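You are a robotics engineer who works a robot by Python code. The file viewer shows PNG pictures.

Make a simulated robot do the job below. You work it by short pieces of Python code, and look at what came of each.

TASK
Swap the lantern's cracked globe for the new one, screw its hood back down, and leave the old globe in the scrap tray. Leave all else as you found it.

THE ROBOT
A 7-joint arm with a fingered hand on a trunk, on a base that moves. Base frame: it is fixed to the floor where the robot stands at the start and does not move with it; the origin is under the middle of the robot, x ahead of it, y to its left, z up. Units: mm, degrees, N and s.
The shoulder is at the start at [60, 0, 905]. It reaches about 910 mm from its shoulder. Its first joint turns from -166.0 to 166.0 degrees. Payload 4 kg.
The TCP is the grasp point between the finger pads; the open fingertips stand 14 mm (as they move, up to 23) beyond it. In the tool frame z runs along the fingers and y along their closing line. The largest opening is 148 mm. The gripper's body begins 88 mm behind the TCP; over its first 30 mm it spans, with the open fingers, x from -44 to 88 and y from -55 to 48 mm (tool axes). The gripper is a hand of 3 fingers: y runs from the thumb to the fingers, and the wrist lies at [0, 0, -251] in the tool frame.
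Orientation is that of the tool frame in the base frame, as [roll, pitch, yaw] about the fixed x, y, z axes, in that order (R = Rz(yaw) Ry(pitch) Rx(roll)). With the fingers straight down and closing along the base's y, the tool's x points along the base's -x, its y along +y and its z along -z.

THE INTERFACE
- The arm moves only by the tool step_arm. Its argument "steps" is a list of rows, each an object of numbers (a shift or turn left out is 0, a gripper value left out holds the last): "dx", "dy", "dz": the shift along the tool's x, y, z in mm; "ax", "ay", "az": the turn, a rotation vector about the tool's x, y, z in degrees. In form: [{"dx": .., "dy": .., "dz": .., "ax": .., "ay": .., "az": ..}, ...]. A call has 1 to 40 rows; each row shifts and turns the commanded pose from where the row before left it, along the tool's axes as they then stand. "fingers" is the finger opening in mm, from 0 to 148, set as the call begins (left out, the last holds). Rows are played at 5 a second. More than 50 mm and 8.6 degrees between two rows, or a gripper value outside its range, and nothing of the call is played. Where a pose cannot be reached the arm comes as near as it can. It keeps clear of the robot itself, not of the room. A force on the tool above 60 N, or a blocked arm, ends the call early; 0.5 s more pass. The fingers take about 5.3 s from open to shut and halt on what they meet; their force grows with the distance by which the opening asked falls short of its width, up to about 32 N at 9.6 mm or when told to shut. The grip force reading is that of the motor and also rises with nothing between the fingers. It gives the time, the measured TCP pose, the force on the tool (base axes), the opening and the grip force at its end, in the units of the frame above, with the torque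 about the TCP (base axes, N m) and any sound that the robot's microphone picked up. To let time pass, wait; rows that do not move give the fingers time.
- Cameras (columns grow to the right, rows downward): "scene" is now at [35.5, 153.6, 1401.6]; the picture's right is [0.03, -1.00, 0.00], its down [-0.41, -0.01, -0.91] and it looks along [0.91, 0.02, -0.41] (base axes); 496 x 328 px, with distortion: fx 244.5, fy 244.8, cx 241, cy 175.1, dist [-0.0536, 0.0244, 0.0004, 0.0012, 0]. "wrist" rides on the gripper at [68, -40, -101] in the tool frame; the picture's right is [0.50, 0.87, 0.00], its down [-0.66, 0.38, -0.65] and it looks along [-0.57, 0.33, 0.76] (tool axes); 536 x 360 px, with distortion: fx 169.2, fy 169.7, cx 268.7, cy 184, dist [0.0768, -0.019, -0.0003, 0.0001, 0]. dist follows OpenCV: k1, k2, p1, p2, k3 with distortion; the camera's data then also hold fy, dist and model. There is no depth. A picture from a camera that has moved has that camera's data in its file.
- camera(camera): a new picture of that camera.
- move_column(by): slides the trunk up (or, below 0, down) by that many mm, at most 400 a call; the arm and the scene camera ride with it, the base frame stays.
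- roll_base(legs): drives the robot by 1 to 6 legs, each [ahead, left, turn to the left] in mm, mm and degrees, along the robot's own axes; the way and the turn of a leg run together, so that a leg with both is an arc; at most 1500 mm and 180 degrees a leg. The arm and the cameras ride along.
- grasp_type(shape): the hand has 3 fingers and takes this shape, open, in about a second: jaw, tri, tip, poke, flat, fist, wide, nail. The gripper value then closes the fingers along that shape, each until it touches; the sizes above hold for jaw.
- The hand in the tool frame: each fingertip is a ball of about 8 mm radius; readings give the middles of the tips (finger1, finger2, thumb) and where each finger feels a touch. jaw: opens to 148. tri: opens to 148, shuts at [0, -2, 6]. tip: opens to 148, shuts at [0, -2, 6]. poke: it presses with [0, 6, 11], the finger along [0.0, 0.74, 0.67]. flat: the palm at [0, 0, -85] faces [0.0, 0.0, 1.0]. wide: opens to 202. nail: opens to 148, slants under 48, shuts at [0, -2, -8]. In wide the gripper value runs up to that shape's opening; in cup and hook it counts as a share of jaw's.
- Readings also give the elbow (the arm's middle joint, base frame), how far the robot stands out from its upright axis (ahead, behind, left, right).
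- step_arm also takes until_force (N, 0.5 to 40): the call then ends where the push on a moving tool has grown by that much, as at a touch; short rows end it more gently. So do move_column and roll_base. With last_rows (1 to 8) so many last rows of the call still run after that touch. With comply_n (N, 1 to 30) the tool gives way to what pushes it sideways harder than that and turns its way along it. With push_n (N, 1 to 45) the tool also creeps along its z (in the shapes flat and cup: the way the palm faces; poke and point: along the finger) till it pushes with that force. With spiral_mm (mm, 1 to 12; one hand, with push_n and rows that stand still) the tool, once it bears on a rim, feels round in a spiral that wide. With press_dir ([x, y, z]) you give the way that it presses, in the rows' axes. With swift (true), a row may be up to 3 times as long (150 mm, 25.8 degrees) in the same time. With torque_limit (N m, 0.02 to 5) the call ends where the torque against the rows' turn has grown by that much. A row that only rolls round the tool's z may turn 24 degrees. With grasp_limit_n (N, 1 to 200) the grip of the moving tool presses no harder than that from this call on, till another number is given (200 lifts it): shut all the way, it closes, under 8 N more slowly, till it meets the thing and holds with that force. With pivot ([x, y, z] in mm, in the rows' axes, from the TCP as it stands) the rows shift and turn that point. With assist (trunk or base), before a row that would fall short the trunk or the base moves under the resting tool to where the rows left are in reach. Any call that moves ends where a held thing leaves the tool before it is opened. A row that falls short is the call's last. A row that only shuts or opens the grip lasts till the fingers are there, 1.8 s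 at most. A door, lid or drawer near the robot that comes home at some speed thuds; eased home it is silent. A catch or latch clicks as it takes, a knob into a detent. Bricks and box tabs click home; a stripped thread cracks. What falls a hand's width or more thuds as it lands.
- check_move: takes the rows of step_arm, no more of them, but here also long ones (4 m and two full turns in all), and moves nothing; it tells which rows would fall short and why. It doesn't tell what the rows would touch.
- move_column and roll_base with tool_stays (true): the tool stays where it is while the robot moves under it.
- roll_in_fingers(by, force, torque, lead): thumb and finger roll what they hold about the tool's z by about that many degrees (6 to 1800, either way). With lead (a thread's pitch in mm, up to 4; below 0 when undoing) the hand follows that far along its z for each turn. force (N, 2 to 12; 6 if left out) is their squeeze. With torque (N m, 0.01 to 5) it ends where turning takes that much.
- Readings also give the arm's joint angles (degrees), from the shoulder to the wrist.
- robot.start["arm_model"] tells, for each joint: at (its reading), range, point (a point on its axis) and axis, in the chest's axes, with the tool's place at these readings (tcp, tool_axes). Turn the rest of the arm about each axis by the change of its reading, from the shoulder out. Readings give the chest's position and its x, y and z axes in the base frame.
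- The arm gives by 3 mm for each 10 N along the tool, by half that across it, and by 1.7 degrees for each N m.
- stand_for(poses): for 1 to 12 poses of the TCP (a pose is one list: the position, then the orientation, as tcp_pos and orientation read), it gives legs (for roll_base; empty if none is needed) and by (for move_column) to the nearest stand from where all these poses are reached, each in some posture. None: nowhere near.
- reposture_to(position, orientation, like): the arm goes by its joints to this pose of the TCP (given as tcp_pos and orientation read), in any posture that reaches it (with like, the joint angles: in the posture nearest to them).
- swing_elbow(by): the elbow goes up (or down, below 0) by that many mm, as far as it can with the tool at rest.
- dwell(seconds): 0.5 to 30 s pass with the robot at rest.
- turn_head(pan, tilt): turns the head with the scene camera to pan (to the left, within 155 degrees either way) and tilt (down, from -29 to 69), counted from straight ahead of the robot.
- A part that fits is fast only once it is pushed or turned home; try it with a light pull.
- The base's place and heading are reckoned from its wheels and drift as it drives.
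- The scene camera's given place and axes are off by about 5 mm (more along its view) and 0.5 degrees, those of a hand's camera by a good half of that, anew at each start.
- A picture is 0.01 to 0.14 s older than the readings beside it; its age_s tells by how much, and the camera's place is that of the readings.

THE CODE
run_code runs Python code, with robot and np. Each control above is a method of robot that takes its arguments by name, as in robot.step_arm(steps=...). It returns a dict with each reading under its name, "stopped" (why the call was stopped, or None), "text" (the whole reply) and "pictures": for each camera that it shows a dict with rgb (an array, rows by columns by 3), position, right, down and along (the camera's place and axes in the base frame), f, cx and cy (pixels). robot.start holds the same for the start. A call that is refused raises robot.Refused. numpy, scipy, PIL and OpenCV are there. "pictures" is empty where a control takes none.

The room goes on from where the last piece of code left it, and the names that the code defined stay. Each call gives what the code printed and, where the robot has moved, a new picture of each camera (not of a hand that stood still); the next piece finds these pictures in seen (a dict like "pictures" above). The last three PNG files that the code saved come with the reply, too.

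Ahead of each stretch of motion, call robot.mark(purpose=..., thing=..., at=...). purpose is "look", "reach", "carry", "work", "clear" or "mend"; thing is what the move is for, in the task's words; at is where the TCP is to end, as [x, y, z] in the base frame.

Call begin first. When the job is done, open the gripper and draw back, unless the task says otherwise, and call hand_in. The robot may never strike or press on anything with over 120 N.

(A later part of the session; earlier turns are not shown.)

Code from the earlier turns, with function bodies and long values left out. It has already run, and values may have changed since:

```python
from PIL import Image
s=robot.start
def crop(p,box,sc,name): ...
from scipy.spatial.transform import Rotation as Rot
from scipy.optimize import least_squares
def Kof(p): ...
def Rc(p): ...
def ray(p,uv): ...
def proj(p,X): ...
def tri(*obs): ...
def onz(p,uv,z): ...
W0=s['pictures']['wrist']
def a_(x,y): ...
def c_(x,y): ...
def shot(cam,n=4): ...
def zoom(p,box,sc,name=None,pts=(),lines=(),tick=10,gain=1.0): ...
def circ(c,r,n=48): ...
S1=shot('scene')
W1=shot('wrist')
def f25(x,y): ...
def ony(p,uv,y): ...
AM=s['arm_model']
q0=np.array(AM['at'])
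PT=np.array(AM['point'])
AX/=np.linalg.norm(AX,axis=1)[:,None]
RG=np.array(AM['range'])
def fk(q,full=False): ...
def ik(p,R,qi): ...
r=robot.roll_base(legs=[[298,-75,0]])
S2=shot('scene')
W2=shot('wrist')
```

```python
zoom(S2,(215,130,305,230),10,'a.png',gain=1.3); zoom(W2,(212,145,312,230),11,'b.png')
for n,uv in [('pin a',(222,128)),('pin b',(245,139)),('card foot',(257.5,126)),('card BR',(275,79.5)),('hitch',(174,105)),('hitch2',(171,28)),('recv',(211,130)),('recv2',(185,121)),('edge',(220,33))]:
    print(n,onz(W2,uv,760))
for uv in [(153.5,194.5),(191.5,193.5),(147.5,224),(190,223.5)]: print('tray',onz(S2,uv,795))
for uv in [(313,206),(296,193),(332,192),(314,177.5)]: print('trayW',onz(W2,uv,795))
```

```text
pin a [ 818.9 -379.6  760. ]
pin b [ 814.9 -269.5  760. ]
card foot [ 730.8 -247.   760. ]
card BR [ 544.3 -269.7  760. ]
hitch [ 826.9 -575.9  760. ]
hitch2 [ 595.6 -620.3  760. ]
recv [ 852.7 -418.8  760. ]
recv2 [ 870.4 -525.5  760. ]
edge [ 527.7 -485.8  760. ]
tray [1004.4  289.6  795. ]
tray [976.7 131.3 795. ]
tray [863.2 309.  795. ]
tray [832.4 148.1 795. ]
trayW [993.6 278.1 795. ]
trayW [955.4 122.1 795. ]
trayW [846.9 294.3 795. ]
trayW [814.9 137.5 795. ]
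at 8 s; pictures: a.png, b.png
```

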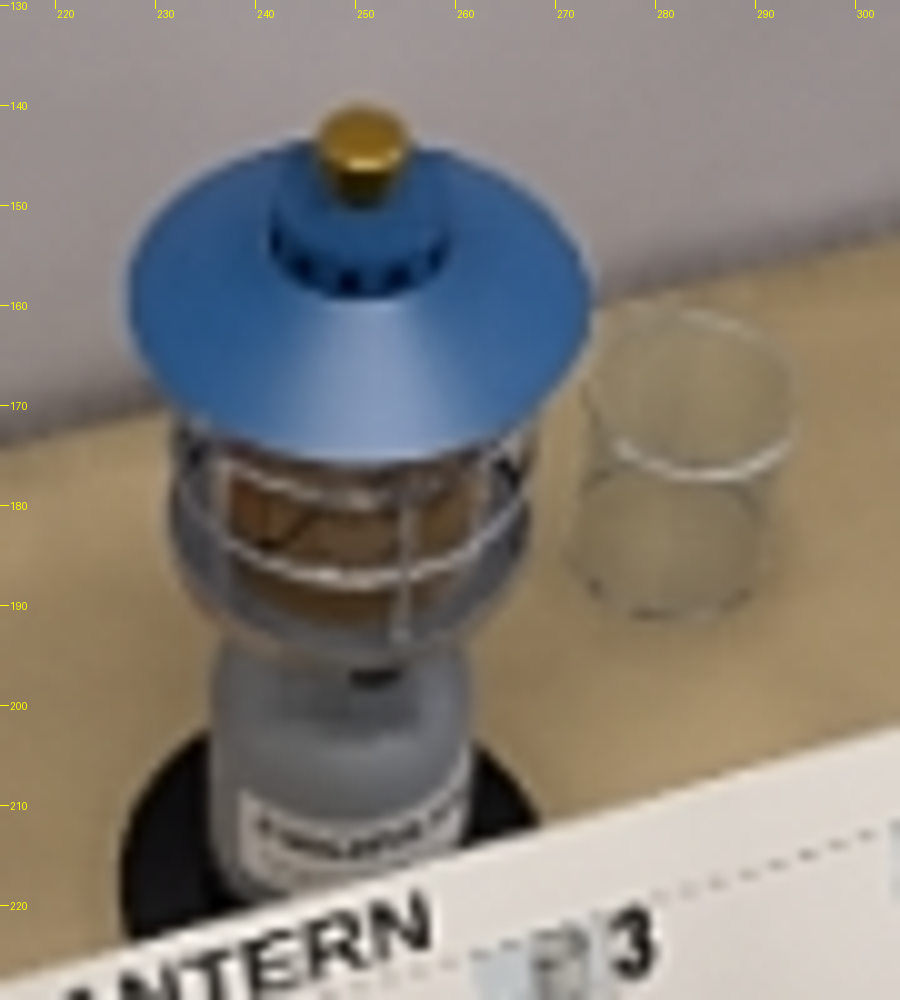

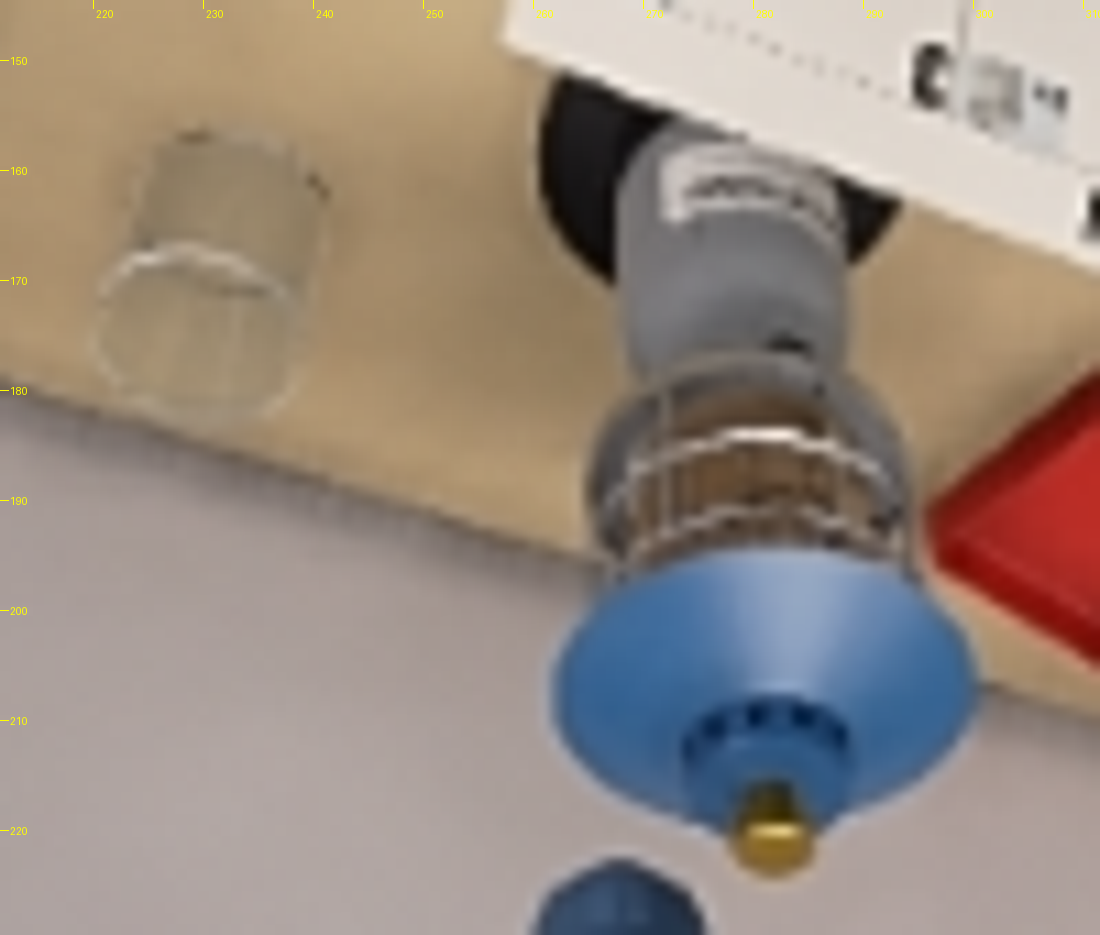

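```python
def U(box,sc,pts): return [(box[0]+x/sc-.5,box[1]+y/sc-.5) for x,y in pts]
def fitc(obs,x0,fix={}):
    free=[i for i in range(4) if i not in fix]
    rays=[(ray(p,uv),p['f']) for p,uvs in obs for uv in uvs]
    def full(v):
        x=np.array(x0,float)
        for k,val in fix.items(): x[k]=val
        x[free]=v; return x
    def f(v):
        x=full(v);out=[]
        for (o,d),ff in rays:
            t=(x[2]-o[2])/d[2];P=o+d*t; out.append((np.linalg.norm(P[:2]-x[:2])-x[3])*ff/t)
        return out
    r=least_squares(f,np.array(x0,float)[free],loss='soft_l1',f_scale=.5); return full(r.x),round(float(np.sqrt(np.mean(r.fun**2))),2)
bs=(215,130);bw=(212,145)
print('nut',tri((S2,U(bs,10,[(362,135)])[0]),(W2,U(bw,11,[(773,853)])[0])))
print('nut',fitc([(S2,U(bs,10,[(362,102),(316,136),(408,136),(362,167)])),(W2,U(bw,11,[(773,829),(773,878),(732,852),(815,852)]))],[828,-82,1153,12]))
print('rim',fitc([(S2,U(bs,10,[(126,297),(594,300),(360,464),(200,418),(520,420),(200,182),(520,183)])),(W2,U(bw,11,[(552,690),(978,685),(765,547),(620,582),(910,584),(620,795),(910,795)]))],[828,-82,1090,70]))
print('chim base',fitc([(S2,U(bs,10,[(270,235),(450,235),(360,298)])),(W2,U(bw,11,[(682,752),(853,750),(768,695)]))],[828,-82,1115,26]))
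print('glob top',fitc([(S2,U(bs,10,[(581,385),(799,400),(705,476),(690,314),(620,447),(780,450)])),(W2,U(bw,11,[(97,320),(305,350),(180,253),(215,423),(270,285),(125,268)]))],[965,-268,865,44]))
print('glob bot',fitc([(S2,U(bs,10,[(572,540),(772,540),(670,615),(670,467),(595,585),(745,595)])),(W2,U(bw,11,[(190,135),(318,185),(250,291),(137,205)]))],[965,-268,760,44]))
for a,b in zip([(153.5,194.5),(191.5,193.5),(147.5,224),(190,223.5)],[(313,206),(296,193),(332,192),(314,177.5)]): print(tri((S2,a),(W2,b)))
```

```text
nut (array([ 833.6,  -80. , 1152.5]), [0.9, 0.9])
nut (array([ 834. ,  -80.1, 1152.7,   13.2]), 0.38)
rim (array([ 831.6,  -80.8, 1093. ,   70.7]), 0.41)
chim base (array([ 832.5,  -80.4, 1114.4,   27.1]), 0.4)
glob top (array([ 974.7, -266.2,  860. ,   46.2]), 0.32)
glob bot (array([ 970.6, -267.7,  768.5,   44.4]), 0.25)
(array([1008.4,  291.7,  783.2]), [4.6, 4.6])
(array([969.7, 130.3, 789.9]), [8.7, 8.7])
(array([862.1, 310.2, 783.2]), [7.6, 7.6])
(array([827.9, 147.2, 787.2]), [8.1, 8.1])
at 8 s; pictures: none, as the robot has not moved
```

```python
ST={'r':r}
def Rof(o): return Rot.from_euler('xyz',o,degrees=True)
def down(yaw): return Rot.from_euler('xyz',[180,0,yaw],degrees=True)
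def cur(): return np.array(ST['r']['tcp_pos'],float),Rof(ST['r']['orientation'])
def brief(r):
    ST['r']=r
    skip=('elbow','trunk','robot x','stands','chest','head','shape')
    print(' | '.join(l for l in r['text'].split('\n') if not l.startswith(skip))); return r
def rounded(P,rad):
    out=[P[0]]
    for i in range(1,len(P)-1):
        a,b,c=P[i-1],P[i],P[i+1];la=np.linalg.norm(a-b);lc=np.linalg.norm(c-b)
        rr=rad[i-1] if hasattr(rad,'__len__') else rad
        u=b+(a-b)/la*min(rr,la*(1 if i==1 else .5));w=b+(c-b)/lc*min(rr,lc*(1 if i==len(P)-2 else .5))
        for t in np.linspace(0,1,20): out.append((1-t)**2*u+2*t*(1-t)*b+t*t*w)
    out.append(P[-1]);return np.array(out)
def plan(wps,R1=None,step=40,rad=60,start=None,acc=10,rot=(0,1),nmin=1):
    p0,R0=start or cur(); R1=R0 if R1 is None else R1
    C=rounded([p0]+[np.array(w,float) for w in wps],rad)
    L=np.r_[0,np.cumsum(np.linalg.norm(np.diff(C,axis=0),axis=1))]
    rv=(R0.inv()*R1).as_rotvec();ang=np.degrees(np.linalg.norm(rv))
    for n in range(nmin,200):
        v=np.minimum(step,acc*np.minimum(np.arange(1,n+1),np.arange(n,0,-1))).astype(float)
        if v.sum()>=L[-1] and v.max()/v.sum()*ang/(rot[1]-rot[0])<=8: break
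    fr=np.cumsum(v)/v.sum();rows=[];pp,Rp=p0,R0;poses=[]
    for f in fr:
        p=np.array([np.interp(f*L[-1],L,C[:,k]) for k in range(3)])
        R=R0*Rot.from_rotvec(rv*np.clip((f-rot[0])/(rot[1]-rot[0]),0,1))
        d=Rp.inv().apply(p-pp);a=(Rp.inv()*R).as_rotvec(degrees=True)
        rows.append(dict(zip(['dx','dy','dz','ax','ay','az'],map(float,np.r_[d,a]))));pp,Rp=p,R;poses.append(p)
    ST['poses']=np.array(poses)
    return rows
def go(wps,R1=None,step=40,rad=60,acc=10,rot=(0,1),nmin=1,start=None,**kw):
    return brief(robot.step_arm(steps=plan(wps,R1,step,rad,start,acc,rot,nmin),**kw))
ch=np.array(r['chest position']);q=np.array(r['joint angles'])
for P in ([833,-80,1150],[833,-80,1270],[650,-430,800],[972,-267,840],[917,218,840]):
    print(P,ik(np.array(P)-ch,down(180).as_matrix(),np.array([20,30,-20,50,0,90,-100.])))
rows=plan([[833,-80,1300],[833,-80,1215]],down(180),rad=85);print(len(rows))
print(robot.check_move(steps=rows)['text'])
```

```text
[833, -80, 1150] (array([ -3.1,  21. ,  -4.8,  84.4,   1.8,  74.7, -91.9]), np.float64(6.645591727995039e-05))
[833, -80, 1270] (array([ -3.5,  21.8,  -6.3,  61.9,   2.3,  96.4, -92.1]), np.float64(3.030283533359377e-05))
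[650, -430, 800] (array([  52.5,   52.2,    2.7,  102.5,   -4.9,   25.4, -136.4]), np.float64(0.0001223094592548231))
[972, -267, 840] (array([  15.1,   76.4,   -6.6,   38.8,    7.1,   65.1, -109.7]), np.float64(6.959494317592618e-05))
[917, 218, 840] (array([-30.4,  72.7,  -6.9,  46.5,   7.6,  61.1, -65.4]), np.float64(5.256932421366151e-05))
15
every row is in reach
fingertips at the last pose, as now bent (base frame): [[762.0, -39.0, 1209.0], [904.0, -39.0, 1209.0], [833.0, -162.0, 1209.0]]
at 8 s; pictures: scene, wrist
```

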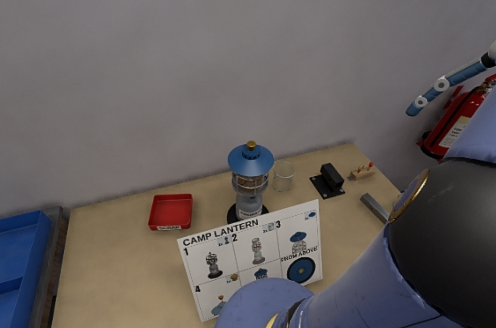

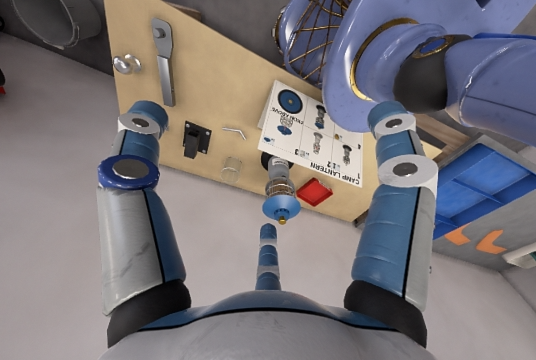

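```python
robot.mark(purpose="reach",thing="hood nut",at=[833,-80,1153])
brief(robot.grasp_type(shape='tip'))
r=go([[833,-80,1300],[833,-80,1200]],down(180),rad=85,fingers=50)
print(r['elbow'],r['chest position'])
S3=shot('scene');W3=shot('wrist')
zoom(W3,(170,80,370,240),6,'b.png',pts=[[833,-80,1153]],lines=[circ([832,-80.5,1093],70.7)]); zoom(S3,(190,80,320,210),7,'a.png',gain=1.3,pts=[[833,-80,1153]])
```

```text
time: 8.6 | tcp_pos: [511.6, -317.4, 1402.5] | orientation: [180.0, 0.0, 179.9] | wrist_force: [0.0, -0.1, -0.2] | torque: [0.04, 0.0, 0.0] | width: 148.1 | gripper_force: 0.0 | fingertips: [[72.0, 41.0, 6.1], [-70.7, 41.1, 5.9], [0.4, -82.3, 6.1]] | joint angles: [25.3, -5.8, -27.3, 70.9, -2.9, 114.2, -143.6]
time: 12.2 | tcp_pos: [834.2, -79.0, 1199.8] | orientation: [180.0, 0.0, 179.9] | wrist_force: [0.6, -0.2, -0.3] | torque: [0.0, 0.0, 0.0] | width: 48.9 | gripper_force: 0.0 | fingertips: [[27.8, 16.7, 6.0], [-27.7, 18.4, 5.6], [-0.7, -32.9, 5.9]] | joint angles: [0.1, 20.5, -0.4, 76.2, 0.2, 83.3, -90.6] | joints allow a turn about the tool's z of: [300.0, -90.0]
[505.9, -75.9, 1452.1] [296.5, -75.6, 1149.6]
at 12 s; pictures: scene, wrist, b.png, a.png
```

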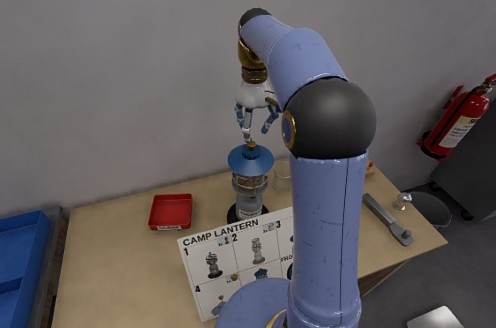

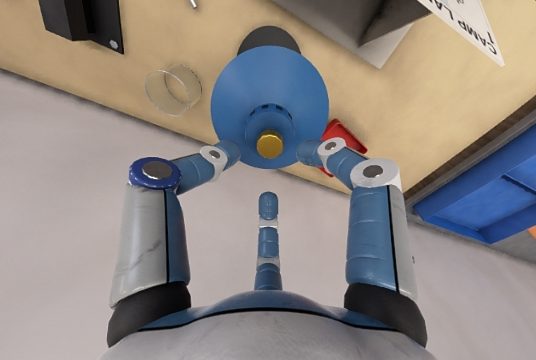

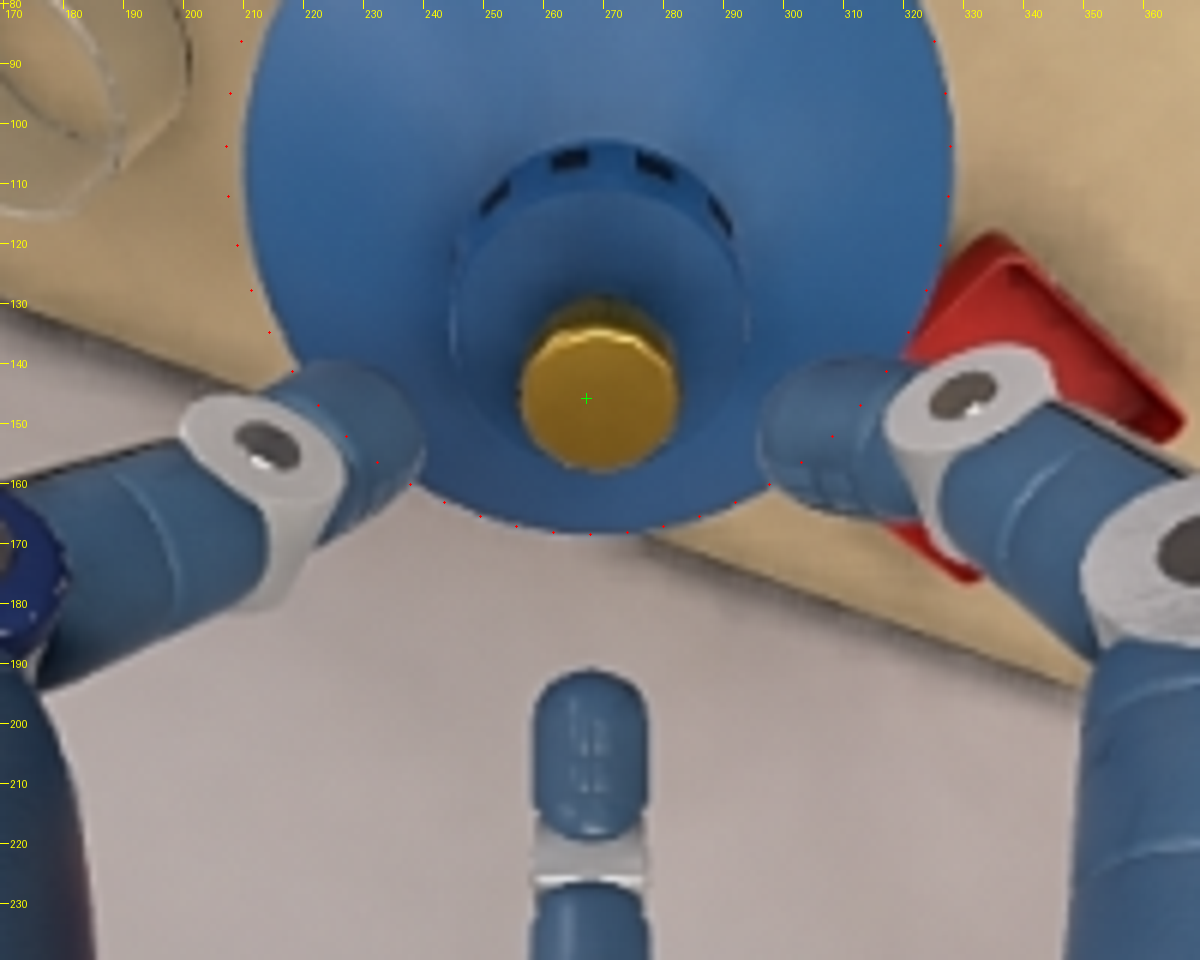

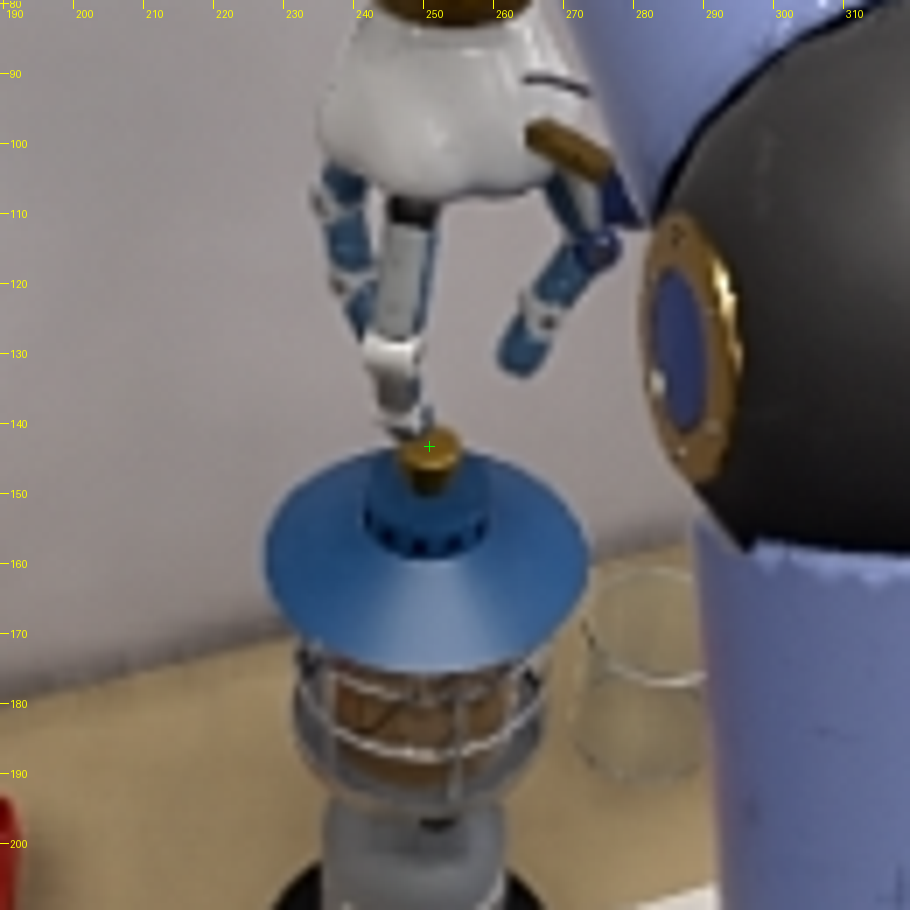

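```python
def sph(p,c,rad,n=36):
    o=np.array(p['position']);d=c-o;D=np.linalg.norm(d);d/=D
    a=np.cross(d,[0.3,0.2,1]);a/=np.linalg.norm(a);b=np.cross(d,a)
    t=np.linspace(0,2*np.pi,n,endpoint=False)[:,None]; rr=rad*D/np.sqrt(D*D-rad*rad)
    return c+rr*(np.cos(t)*a+np.sin(t)*b)
def tips(r): return np.array(r['tcp_pos'])+Rof(r['orientation']).apply(np.array(r['fingertips']))
r3=robot.camera(camera='wrist');print(r3['text'])
r3=r
zoom(W3,(205,125,330,220),10,'a.png',lines=[sph(W3,c,8) for c in tips(r3)],gain=1.3)
ims=[zoom(W0,b,10,lines=[sph(W0,c,8) for c in tips(s)],gain=1.5) for b in [(125,92,175,142),(360,92,410,142),(250,212,290,262)]]
def hcat(ims,name):
    W=sum(i.width for i in ims);H=max(i.height for i in ims);o=Image.new('RGB',(W,H));x=0
    for i in ims:o.paste(i,(x,0));x+=i.width
    o.save(name)
hcat(ims,'b.png')
for p,rr in((W0,s),(W3,r3)): print(Rof(rr['orientation']).inv().apply(p['position']-np.array(rr['tcp_pos'])))
```

```text
taken
[ 69.  -40.1 -99.9]
[  70.2  -39.5 -100.6]
at 12 s; pictures: a.png, b.png
```

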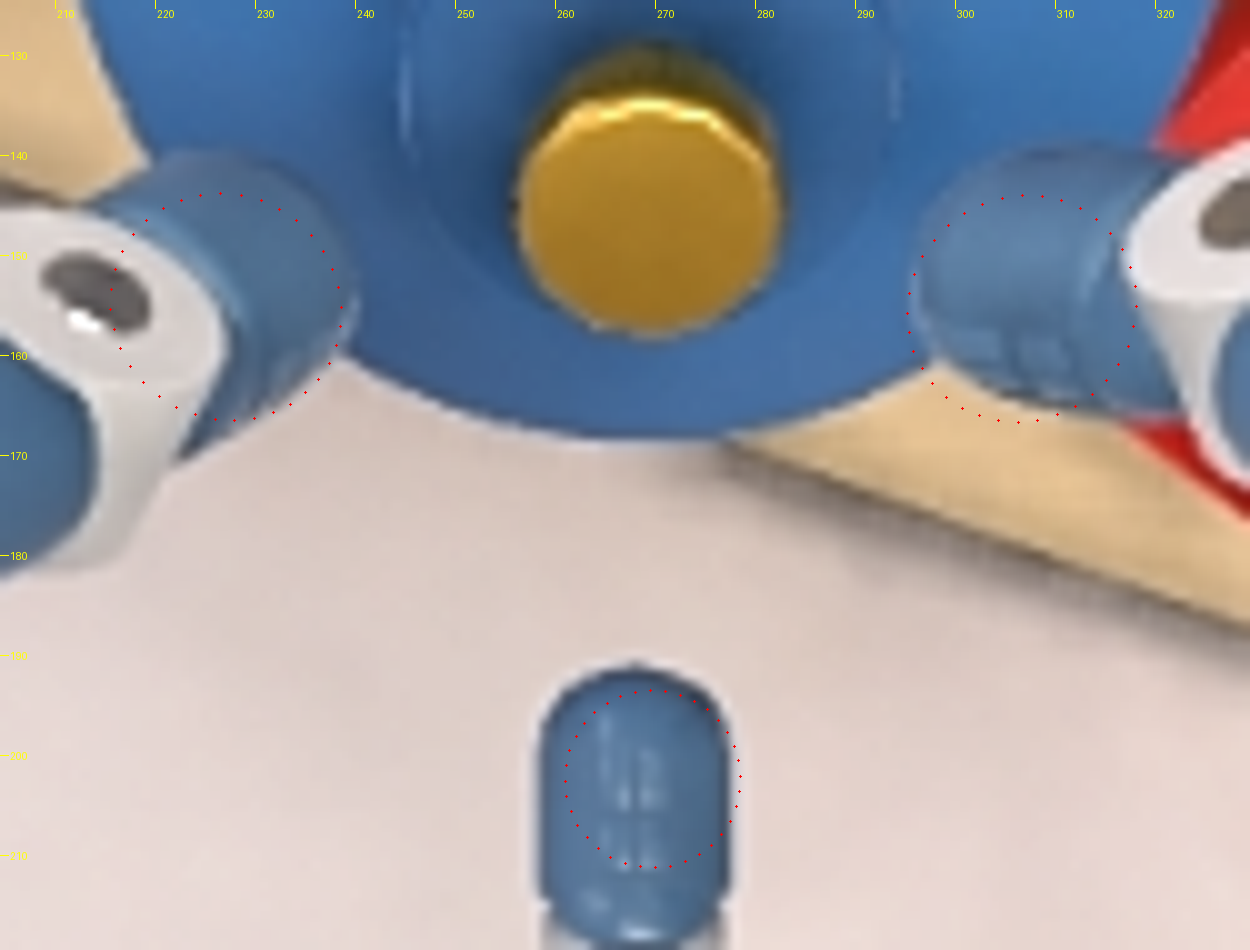

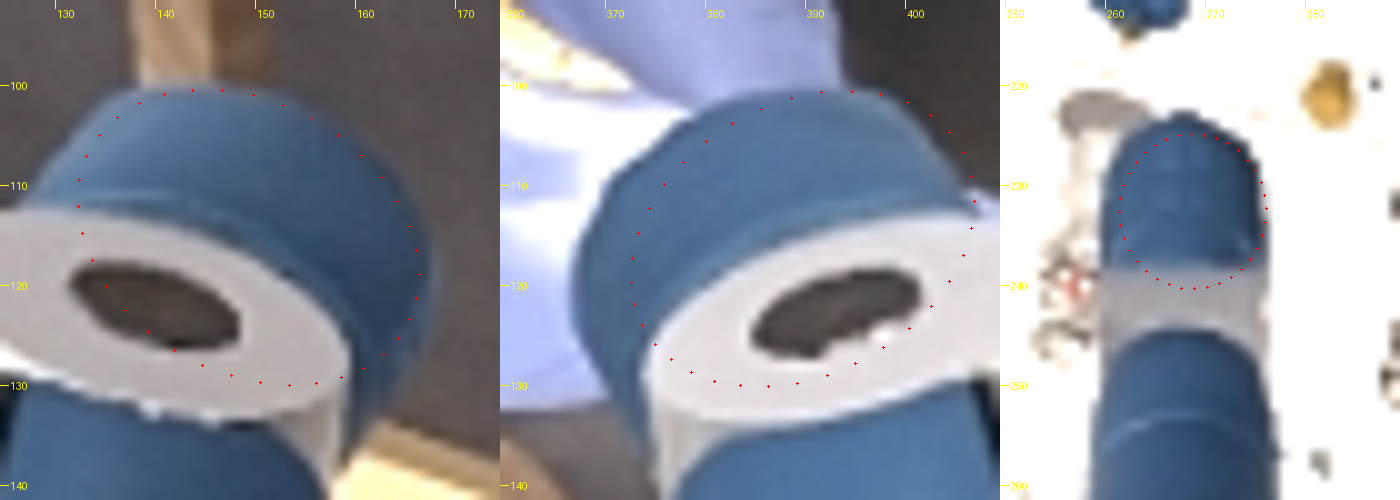

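```python
b3=(205,125);b3b=(170,80)
nutW3=U(b3,10,[(515,215),(782,212),(650,340),(648,100),(560,303),(745,298),(565,122),(735,125)])
print('nut',fitc([(S2,U(bs,10,[(362,102),(316,136),(408,136),(362,167)])),(W2,U(bw,11,[(773,829),(773,878),(732,852),(815,852)])),(W3,nutW3)],[828,-82,1153,12]))
print('nutW',fitc([(W2,U(bw,11,[(773,829),(773,878),(732,852),(815,852)])),(W3,nutW3)],[828,-82,1153,12]))
rimW3=U(b3b,6,[(243,170),(955,160),(595,535),(300,368),(905,355),(275,0),(923,0),(415,487),(768,489)])+[(269,45.3)]
print('rim',fitc([(S2,U(bs,10,[(126,297),(594,300),(360,464),(200,418),(520,420),(200,182),(520,183)])),(W2,U(bw,11,[(552,690),(978,685),(765,547),(620,582),(910,584),(620,795),(910,795)])),(W3,rimW3)],[828,-82,1090,70]))
for z in (1128,1132,1136): print('chim top',fitc([(W3,U(b3b,6,[(450,320),(749,315),(600,188),(490,420),(710,420)]))],[828,-82,1130,26],{2:z}))
for z in (1110,1114,1118): print('chim bot',fitc([(W3,U(b3b,6,[(600,140),(480,200),(722,200),(530,158),(670,158)]))],[828,-82,1130,26],{2:z,3:26}))
for z in (1149,1152,1155): print('nut',fitc([(W3,nutW3)],[828,-82,1130,12],{2:z}))
zoom(W3,(130,50,220,130),10,'a.png')
```

```text
nut (array([ 832.5,  -78.2, 1153.9,   12.7]), 0.51)
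nutW (array([ 834.3,  -77. , 1150. ,   13. ]), 0.26)
rim (array([ 832. ,  -78.6, 1092.7,   70.2]), 0.57)
chim top (array([ 833.8,  -77. , 1128. ,   26.4]), 0.28)
chim top (array([ 832.2,  -77.9, 1132. ,   25.7]), 0.28)
chim top (array([ 830.6,  -78.9, 1136. ,   25.1]), 0.28)
chim bot (array([ 831.7,  -78.1, 1110. ,   26. ]), 0.49)
chim bot (array([ 830.8,  -78.7, 1114. ,   26. ]), 0.39)
chim bot (array([ 829.9,  -79.2, 1118. ,   26. ]), 0.3)
nut (array([ 834.8,  -76.7, 1149. ,   13.1]), 0.21)
nut (array([ 833.4,  -77.5, 1152. ,   12.8]), 0.21)
nut (array([ 832. ,  -78.3, 1155. ,   12.6]), 0.21)
at 12 s; pictures: a.png
```

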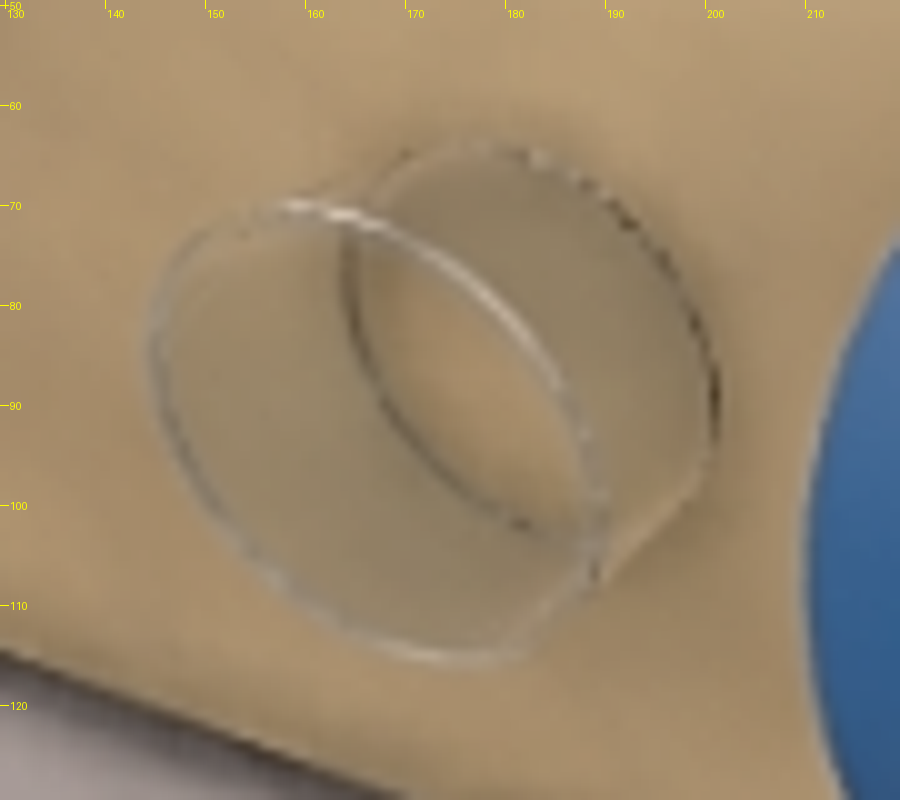

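```python
r=go([[833.8,-77.3,1153]],down(180),step=15,acc=5,fingers=38)
r4=r;S4=shot('scene');W4=shot('wrist')
print(W4['position'],W3['position'])
zoom(W4,(215,125,325,220),10,'a.png',lines=[sph(W4,c,8) for c in tips(r4)]+[circ([833.5,-77.5,1151],13)],gain=1.3); zoom(S4,(220,110,290,180),12,'b.png',gain=1.3)
```

```text
time: 13.8 | tcp_pos: [831.5, -76.9, 1151.4] | orientation: [180.0, 0.0, 179.9] | wrist_force: [0.0, 0.0, -0.6] | torque: [-0.01, 0.0, 0.03] | width: 37.9 | gripper_force: 0.0 | fingertips: [[23.0, 14.1, 6.3], [-22.7, 13.3, 5.7], [-0.1, -26.1, 6.0]] | joint angles: [0.0, 20.9, -0.1, 83.9, 0.1, 75.3, -90.1] | joints allow a turn about the tool's z of: [310.0, -90.0]
[ 764.1 -116.8 1254.5] [ 763.9 -118.4 1300.4]
at 14 s; pictures: scene, wrist, a.png, b.png
```

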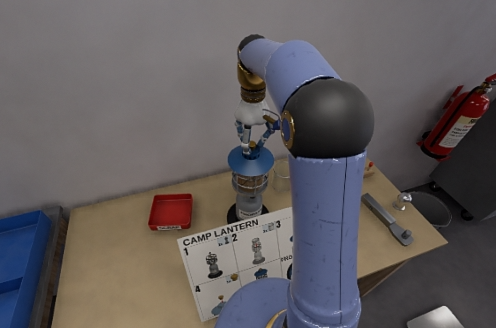

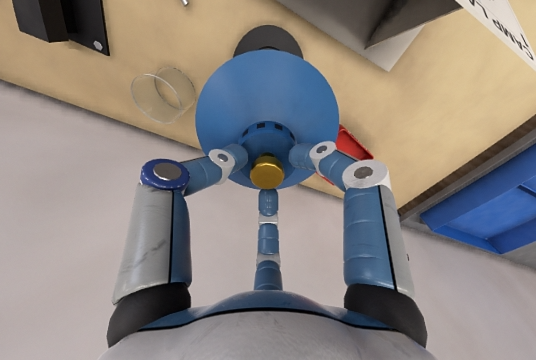

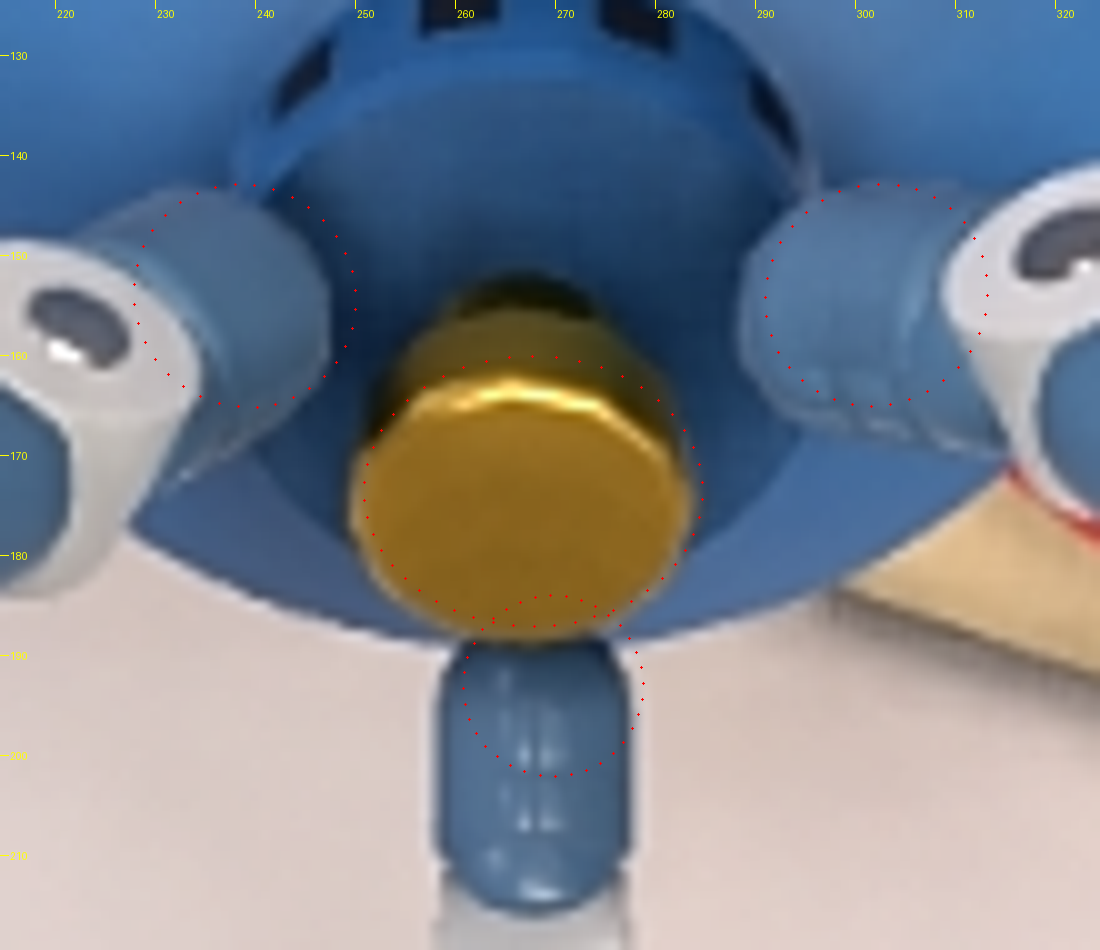

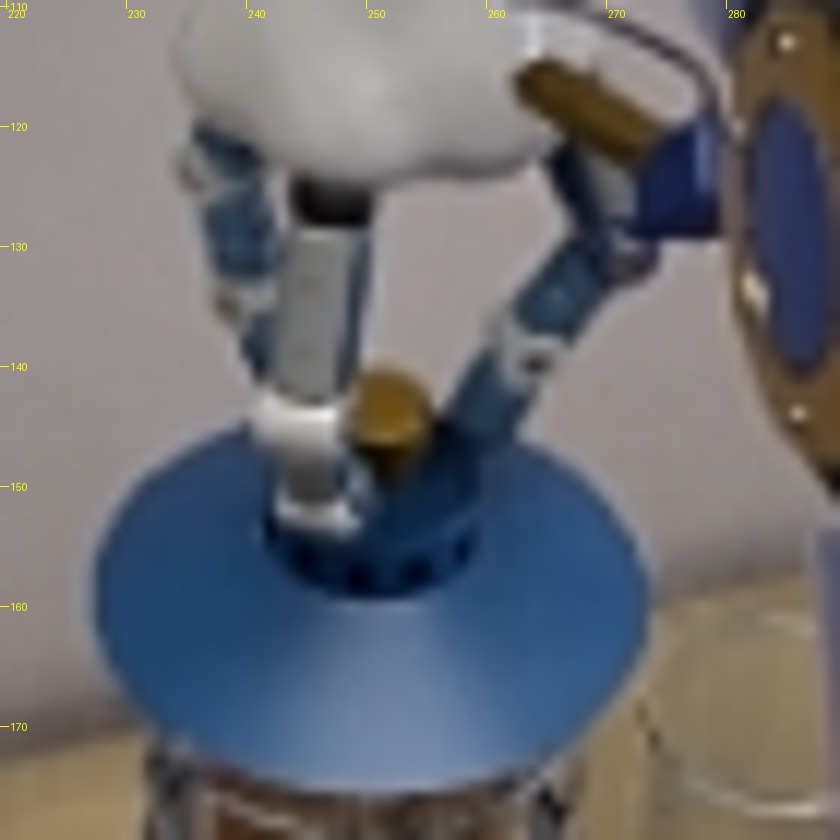

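```python
Rt=np.mean([Rc(p)@Rof([180,0,179.9]).as_matrix() for p in (W0,W1,W2,W3,W4)],0)
CM=np.array([68.,-39.6,-101.])
def at(p,tcp,yaw=180):
    q=dict(p);R=down(yaw);q['position']=np.array(tcp,float)+R.apply(CM)
    q['right'],q['down'],q['along']=R.apply(Rt);return q
CH=np.array([296.7,-75.6,1149.6])
def fkp(r): return fk(np.array(r['joint angles']))[0]+CH
print(fkp(r3),fkp(r4),r4['chest position'])
T4=np.array([832.2,-77.2,1152.7]);T3=T4-np.array([-.4,1.7,-46.8])
b4=(215,125)
nutW4=U(b4,10,[(348,505),(694,505),(522,643),(520,383),(400,600),(640,600),(420,405),(610,405)])
print('nut',fitc([(at(W4,T4),nutW4),(at(W3,T3),nutW3)],[828,-82,1153,12]))
print('chim',fitc([(at(W4,T4),U(b4,10,[(525,80),(300,180),(750,170),(260,470),(340,545),(785,470),(700,550)])),(at(W3,T3),U(b3b,6,[(456,320),(743,315),(600,195),(492,418),(708,418)]))],[828,-82,1130,26]))
zoom(at(W4,T4),(215,125,325,220),10,'a.png',lines=[sph(at(W4,T4),c,8.7) for c in T4+down(180).apply(r4['fingertips'])],gain=1.3)
```

```text
[ 834.2  -78.7 1200.1] [ 832.5  -76.1 1153.2] [296.5, -75.6, 1149.6]
nut (array([ 834.2,  -77.8, 1152.3,   12.7]), 0.42)
chim (array([ 831.2,  -79.3, 1137.2,   24.3]), 0.39)
at 14 s; pictures: a.png
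```

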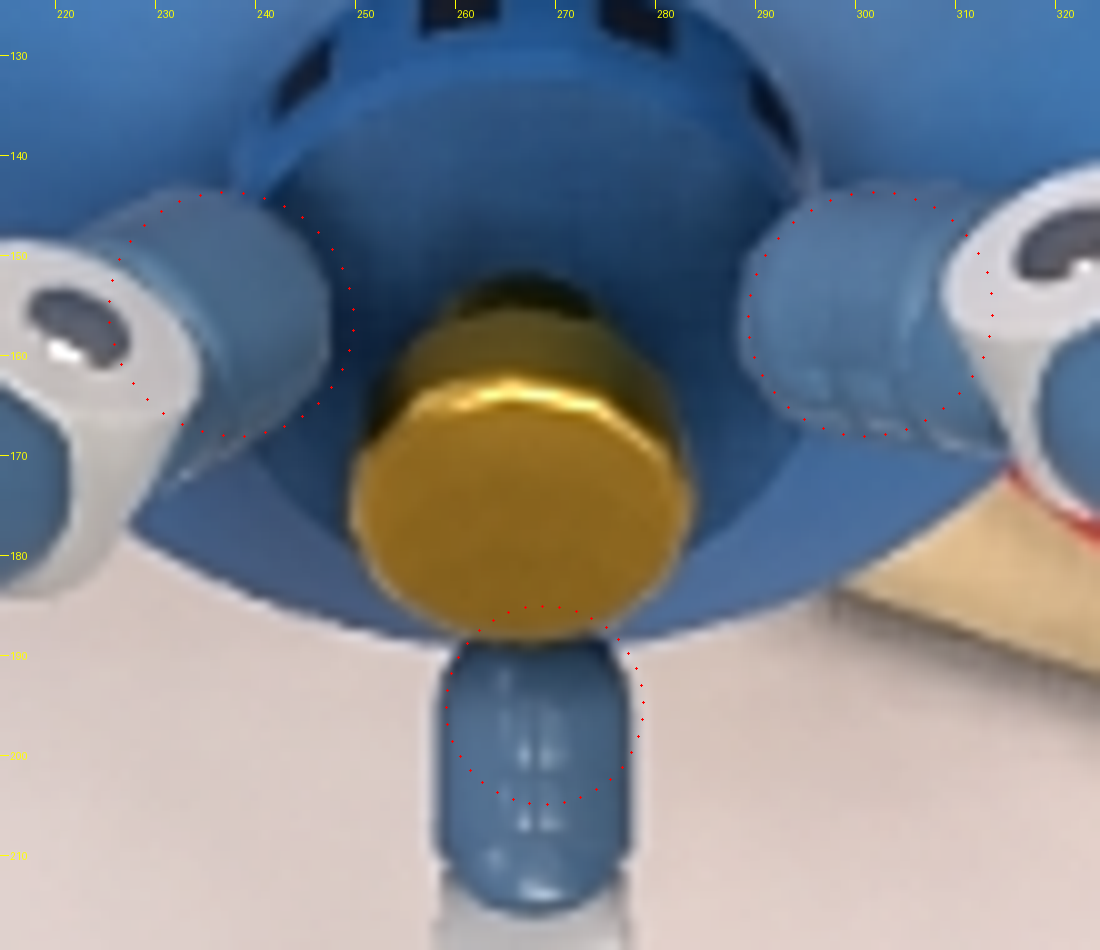

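```python
def rel(ds,**kw):
    R=down(180)
    rows=[dict(zip(['dx','dy','dz'],map(float,R.inv().apply(d)))) for d in ds]
    r=brief(robot.step_arm(steps=rows,**kw));print('fk',fkp(r),r['chest position']);return r
def tipc(r):
    P=np.array(r['fingertips'])[:,:2];A=np.c_[2*P,np.ones(3)];x=np.linalg.solve(A,(P**2).sum(1));return x[:2],np.sqrt(x[2]+x[:2]@x[:2])
r=rel([[1.3,0,0],[0,0,0],[0,0,0]],fingers=0,grasp_limit_n=6);print(tipc(r))
r5=r;W5=shot('wrist');print(W5['position'])
zoom(W5,(215,125,325,220),8,'a.png',gain=1.3)
```

```text
time: 14.9 | tcp_pos: [835.5, -77.0, 1153.5] | orientation: [180.0, 0.0, 179.9] | wrist_force: [0.1, -0.9, 0.4] | mean force: [0.0, 0.25, 0.12] | torque: [0.01, 0.02, 0.0] | width: 24.0 | gripper_force: 4.5 | fingertips: [[18.0, 9.9, 5.7], [-16.3, 8.9, 5.9], [-0.1, -20.5, 6.2]] | touch: [[12.3, 6.4, 7.1], [-9.8, 5.6, 7.8], [0.3, -13.5, 6.4]] | joint angles: [0.0, 21.1, -0.1, 83.5, 0.1, 75.4, -90.2] | joints allow a turn about the tool's z of: [310.0, -90.0]
fk [ 834.1  -76.1 1153.8] [296.6, -75.6, 1149.5]
(array([ 1.1, -0.7]), np.float64(19.88710093446181))
[ 765.6 -116.  1254.1]
at 15 s; pictures: scene, wrist, a.png
```

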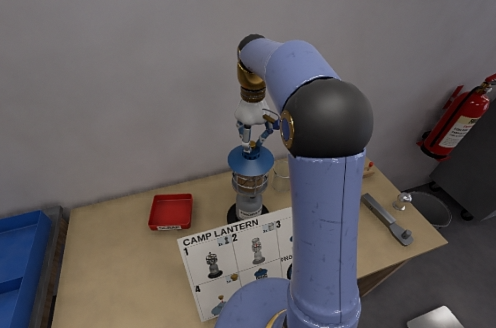

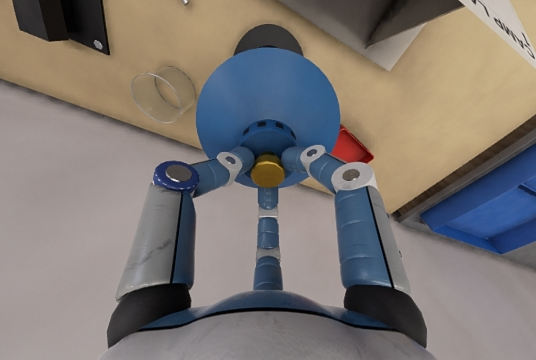

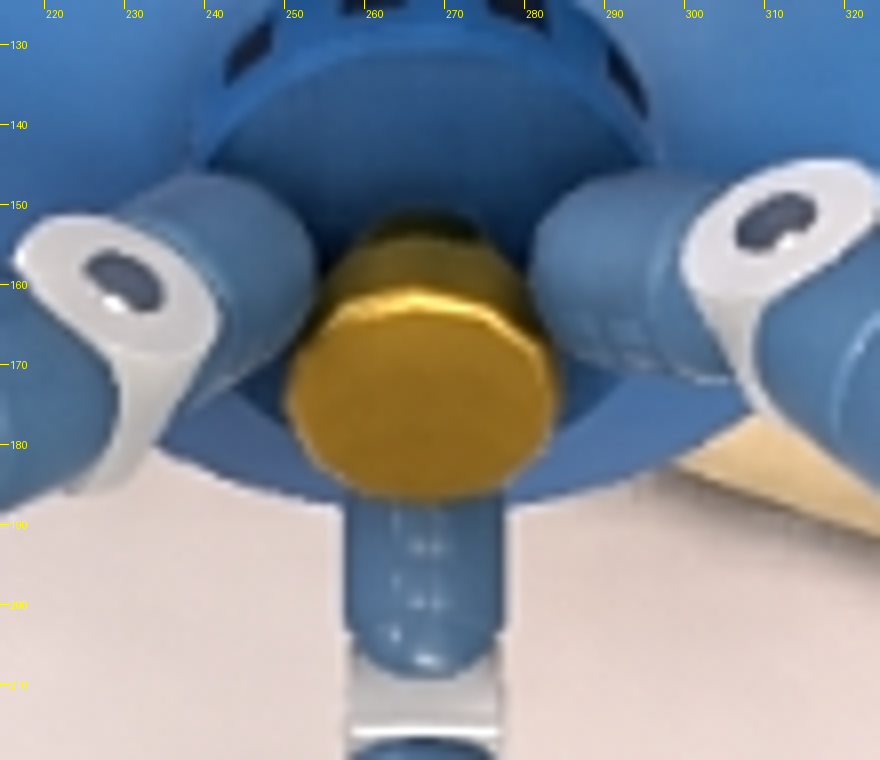

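```python
robot.mark(purpose="work",thing="hood nut",at=[834,-77,1160])
r=brief(robot.roll_in_fingers(by=-360,lead=-1.5,force=8));print(fkp(r))
r6=r;W6=shot('wrist');print(W6['position'])
hcat([zoom(W,(230,115,305,205),8,gain=1.3) for W in (W5,W6)],'a.png')
```

```text
time: 42.3 | tcp_pos: [832.8, -77.4, 1153.3] | orientation: [-179.7, -0.6, -179.7] | wrist_force: [-0.6, -0.1, 0.1] | mean force: [-0.29, 0.1, -0.06] | torque: [-0.01, -0.04, 0.0] | width: 34.1 | gripper_force: 0.1 | fingertips: [[21.5, 12.6, 6.5], [-21.8, 11.8, 6.4], [-0.3, -25.0, 6.1]] | joint angles: [4.7, 21.5, 6.3, 83.1, -2.6, 76.1, -88.6] | fingers rolled: -360.0 | strokes: 3
[ 833.3  -77.2 1153.5]
[ 766.9 -117.2 1255.1]
at 42 s; pictures: scene, wrist, a.png
```

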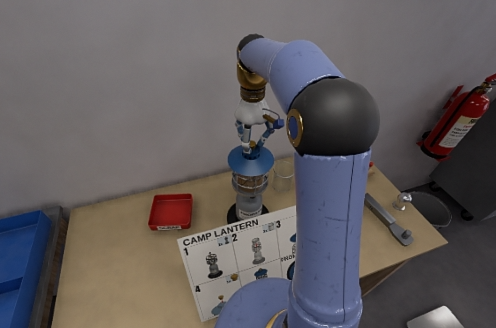

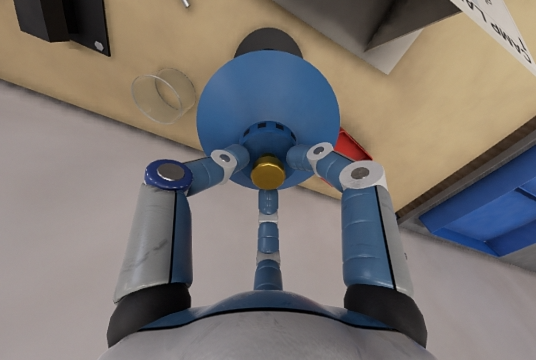

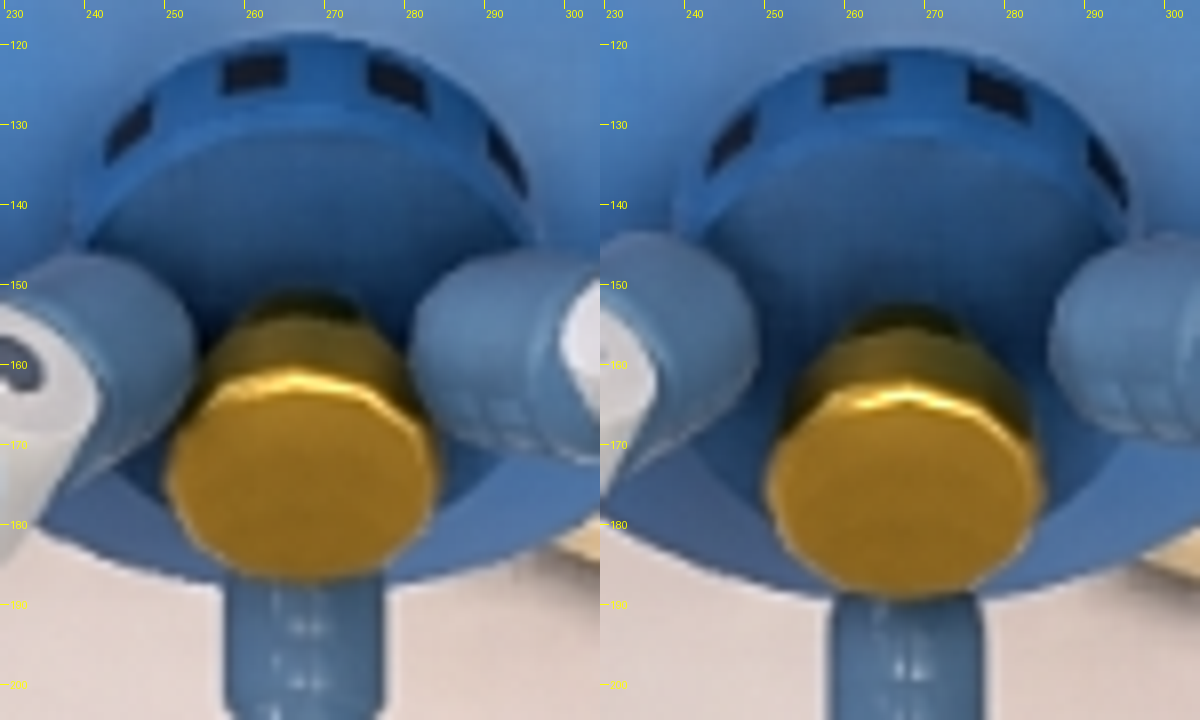

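```python
from scipy import ndimage as ndi
def edgepts(p,c,feat,r0,r1,angs):
    F=feat(np.asarray(p['rgb'],float));out=[]
    for a in np.radians(angs):
        t=np.arange(r0,r1,.1);v=ndi.map_coordinates(F,[c[1]+t*np.sin(a),c[0]+t*np.cos(a)],order=3)
        g=-np.gradient(ndi.gaussian_filter1d(v,5));k=g.argmax();out.append((c[0]+t[k]*np.cos(a),c[1]+t[k]*np.sin(a)))
    return out
gold=lambda I:I[...,0]-I[...,2]
blue=lambda I:I[...,2]-I[...,0]
np.set_printoptions(precision=2)
def nutfit(W,c=(267.5,175)):
    return fitc([(W,edgepts(W,c,gold,10,21,np.r_[-15:196:7]))],[834,-77,1152,12.7],{3:12.7})
def rimfit(W,c=(268,120),r0=60,r1=80,angs=np.r_[165:245:4,295:352:4,72,75,105,108]):
    return fitc([(W,edgepts(W,c,blue,r0,r1,angs))],[834,-77,1092,70],{3:70})
for W in (W4,W5,W6):
    a,b=nutfit(W),rimfit(W);print(a,b,a[0]-b[0])
```

```text
(array([ 832.53,  -79.12, 1154.96,   12.7 ]), 0.14) (array([ 833.85,  -78.54, 1092.37,   70.  ]), 0.1) [ -1.32  -0.58  62.59 -57.3 ]
(array([ 833.35,  -77.98, 1153.71,   12.7 ]), 0.11) (array([ 834.15,  -77.66, 1091.83,   70.  ]), 0.09) [ -0.8   -0.32  61.88 -57.3 ]
(array([ 833.34,  -78.81, 1155.76,   12.7 ]), 0.14) (array([ 834.57,  -78.08, 1092.12,   70.  ]), 0.09) [ -1.23  -0.73  63.65 -57.3 ]
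at 42 s; pictures: none, as the robot has not moved
```

```python
r=brief(robot.roll_in_fingers(by=-1800,lead=-1.5,force=8));print(fkp(r))
r7=r;W7=shot('wrist');print(W7['position'])
hcat([zoom(W,(230,115,305,205),8,gain=1.3) for W in (W5,W7)],'a.png')
a,b=nutfit(W7),rimfit(W7,c=(268,118));print(a,b,a[0]-b[0])
```

```text
time: 105.9 | tcp_pos: [833.8, -77.4, 1157.3] | orientation: [-179.7, -0.9, -109.2] | wrist_force: [-0.4, 0.4, -0.6] | mean force: [0.3, -0.03, 0.04] | torque: [0.01, 0.05, -0.01] | width: 30.1 | gripper_force: 0.1 | fingertips: [[21.0, 11.5, 5.7], [-19.4, 12.1, 6.1], [0.0, -23.1, 6.4]] | joint angles: [17.6, 22.5, 24.4, 83.0, -10.1, 76.6, -153.2] | fingers rolled: -970.0 | strokes: 6
[ 834.36  -77.4  1156.92]
[ 849.1 -154.2 1259. ]
(array([ 834.3 ,  -77.17, 1157.37,   12.7 ]), 0.25) (array([ 834.15,  -76.94, 1093.04,   70.  ]), 0.1) [  0.15  -0.22  64.34 -57.3 ]
at 106 s; pictures: scene, wrist, a.png
```

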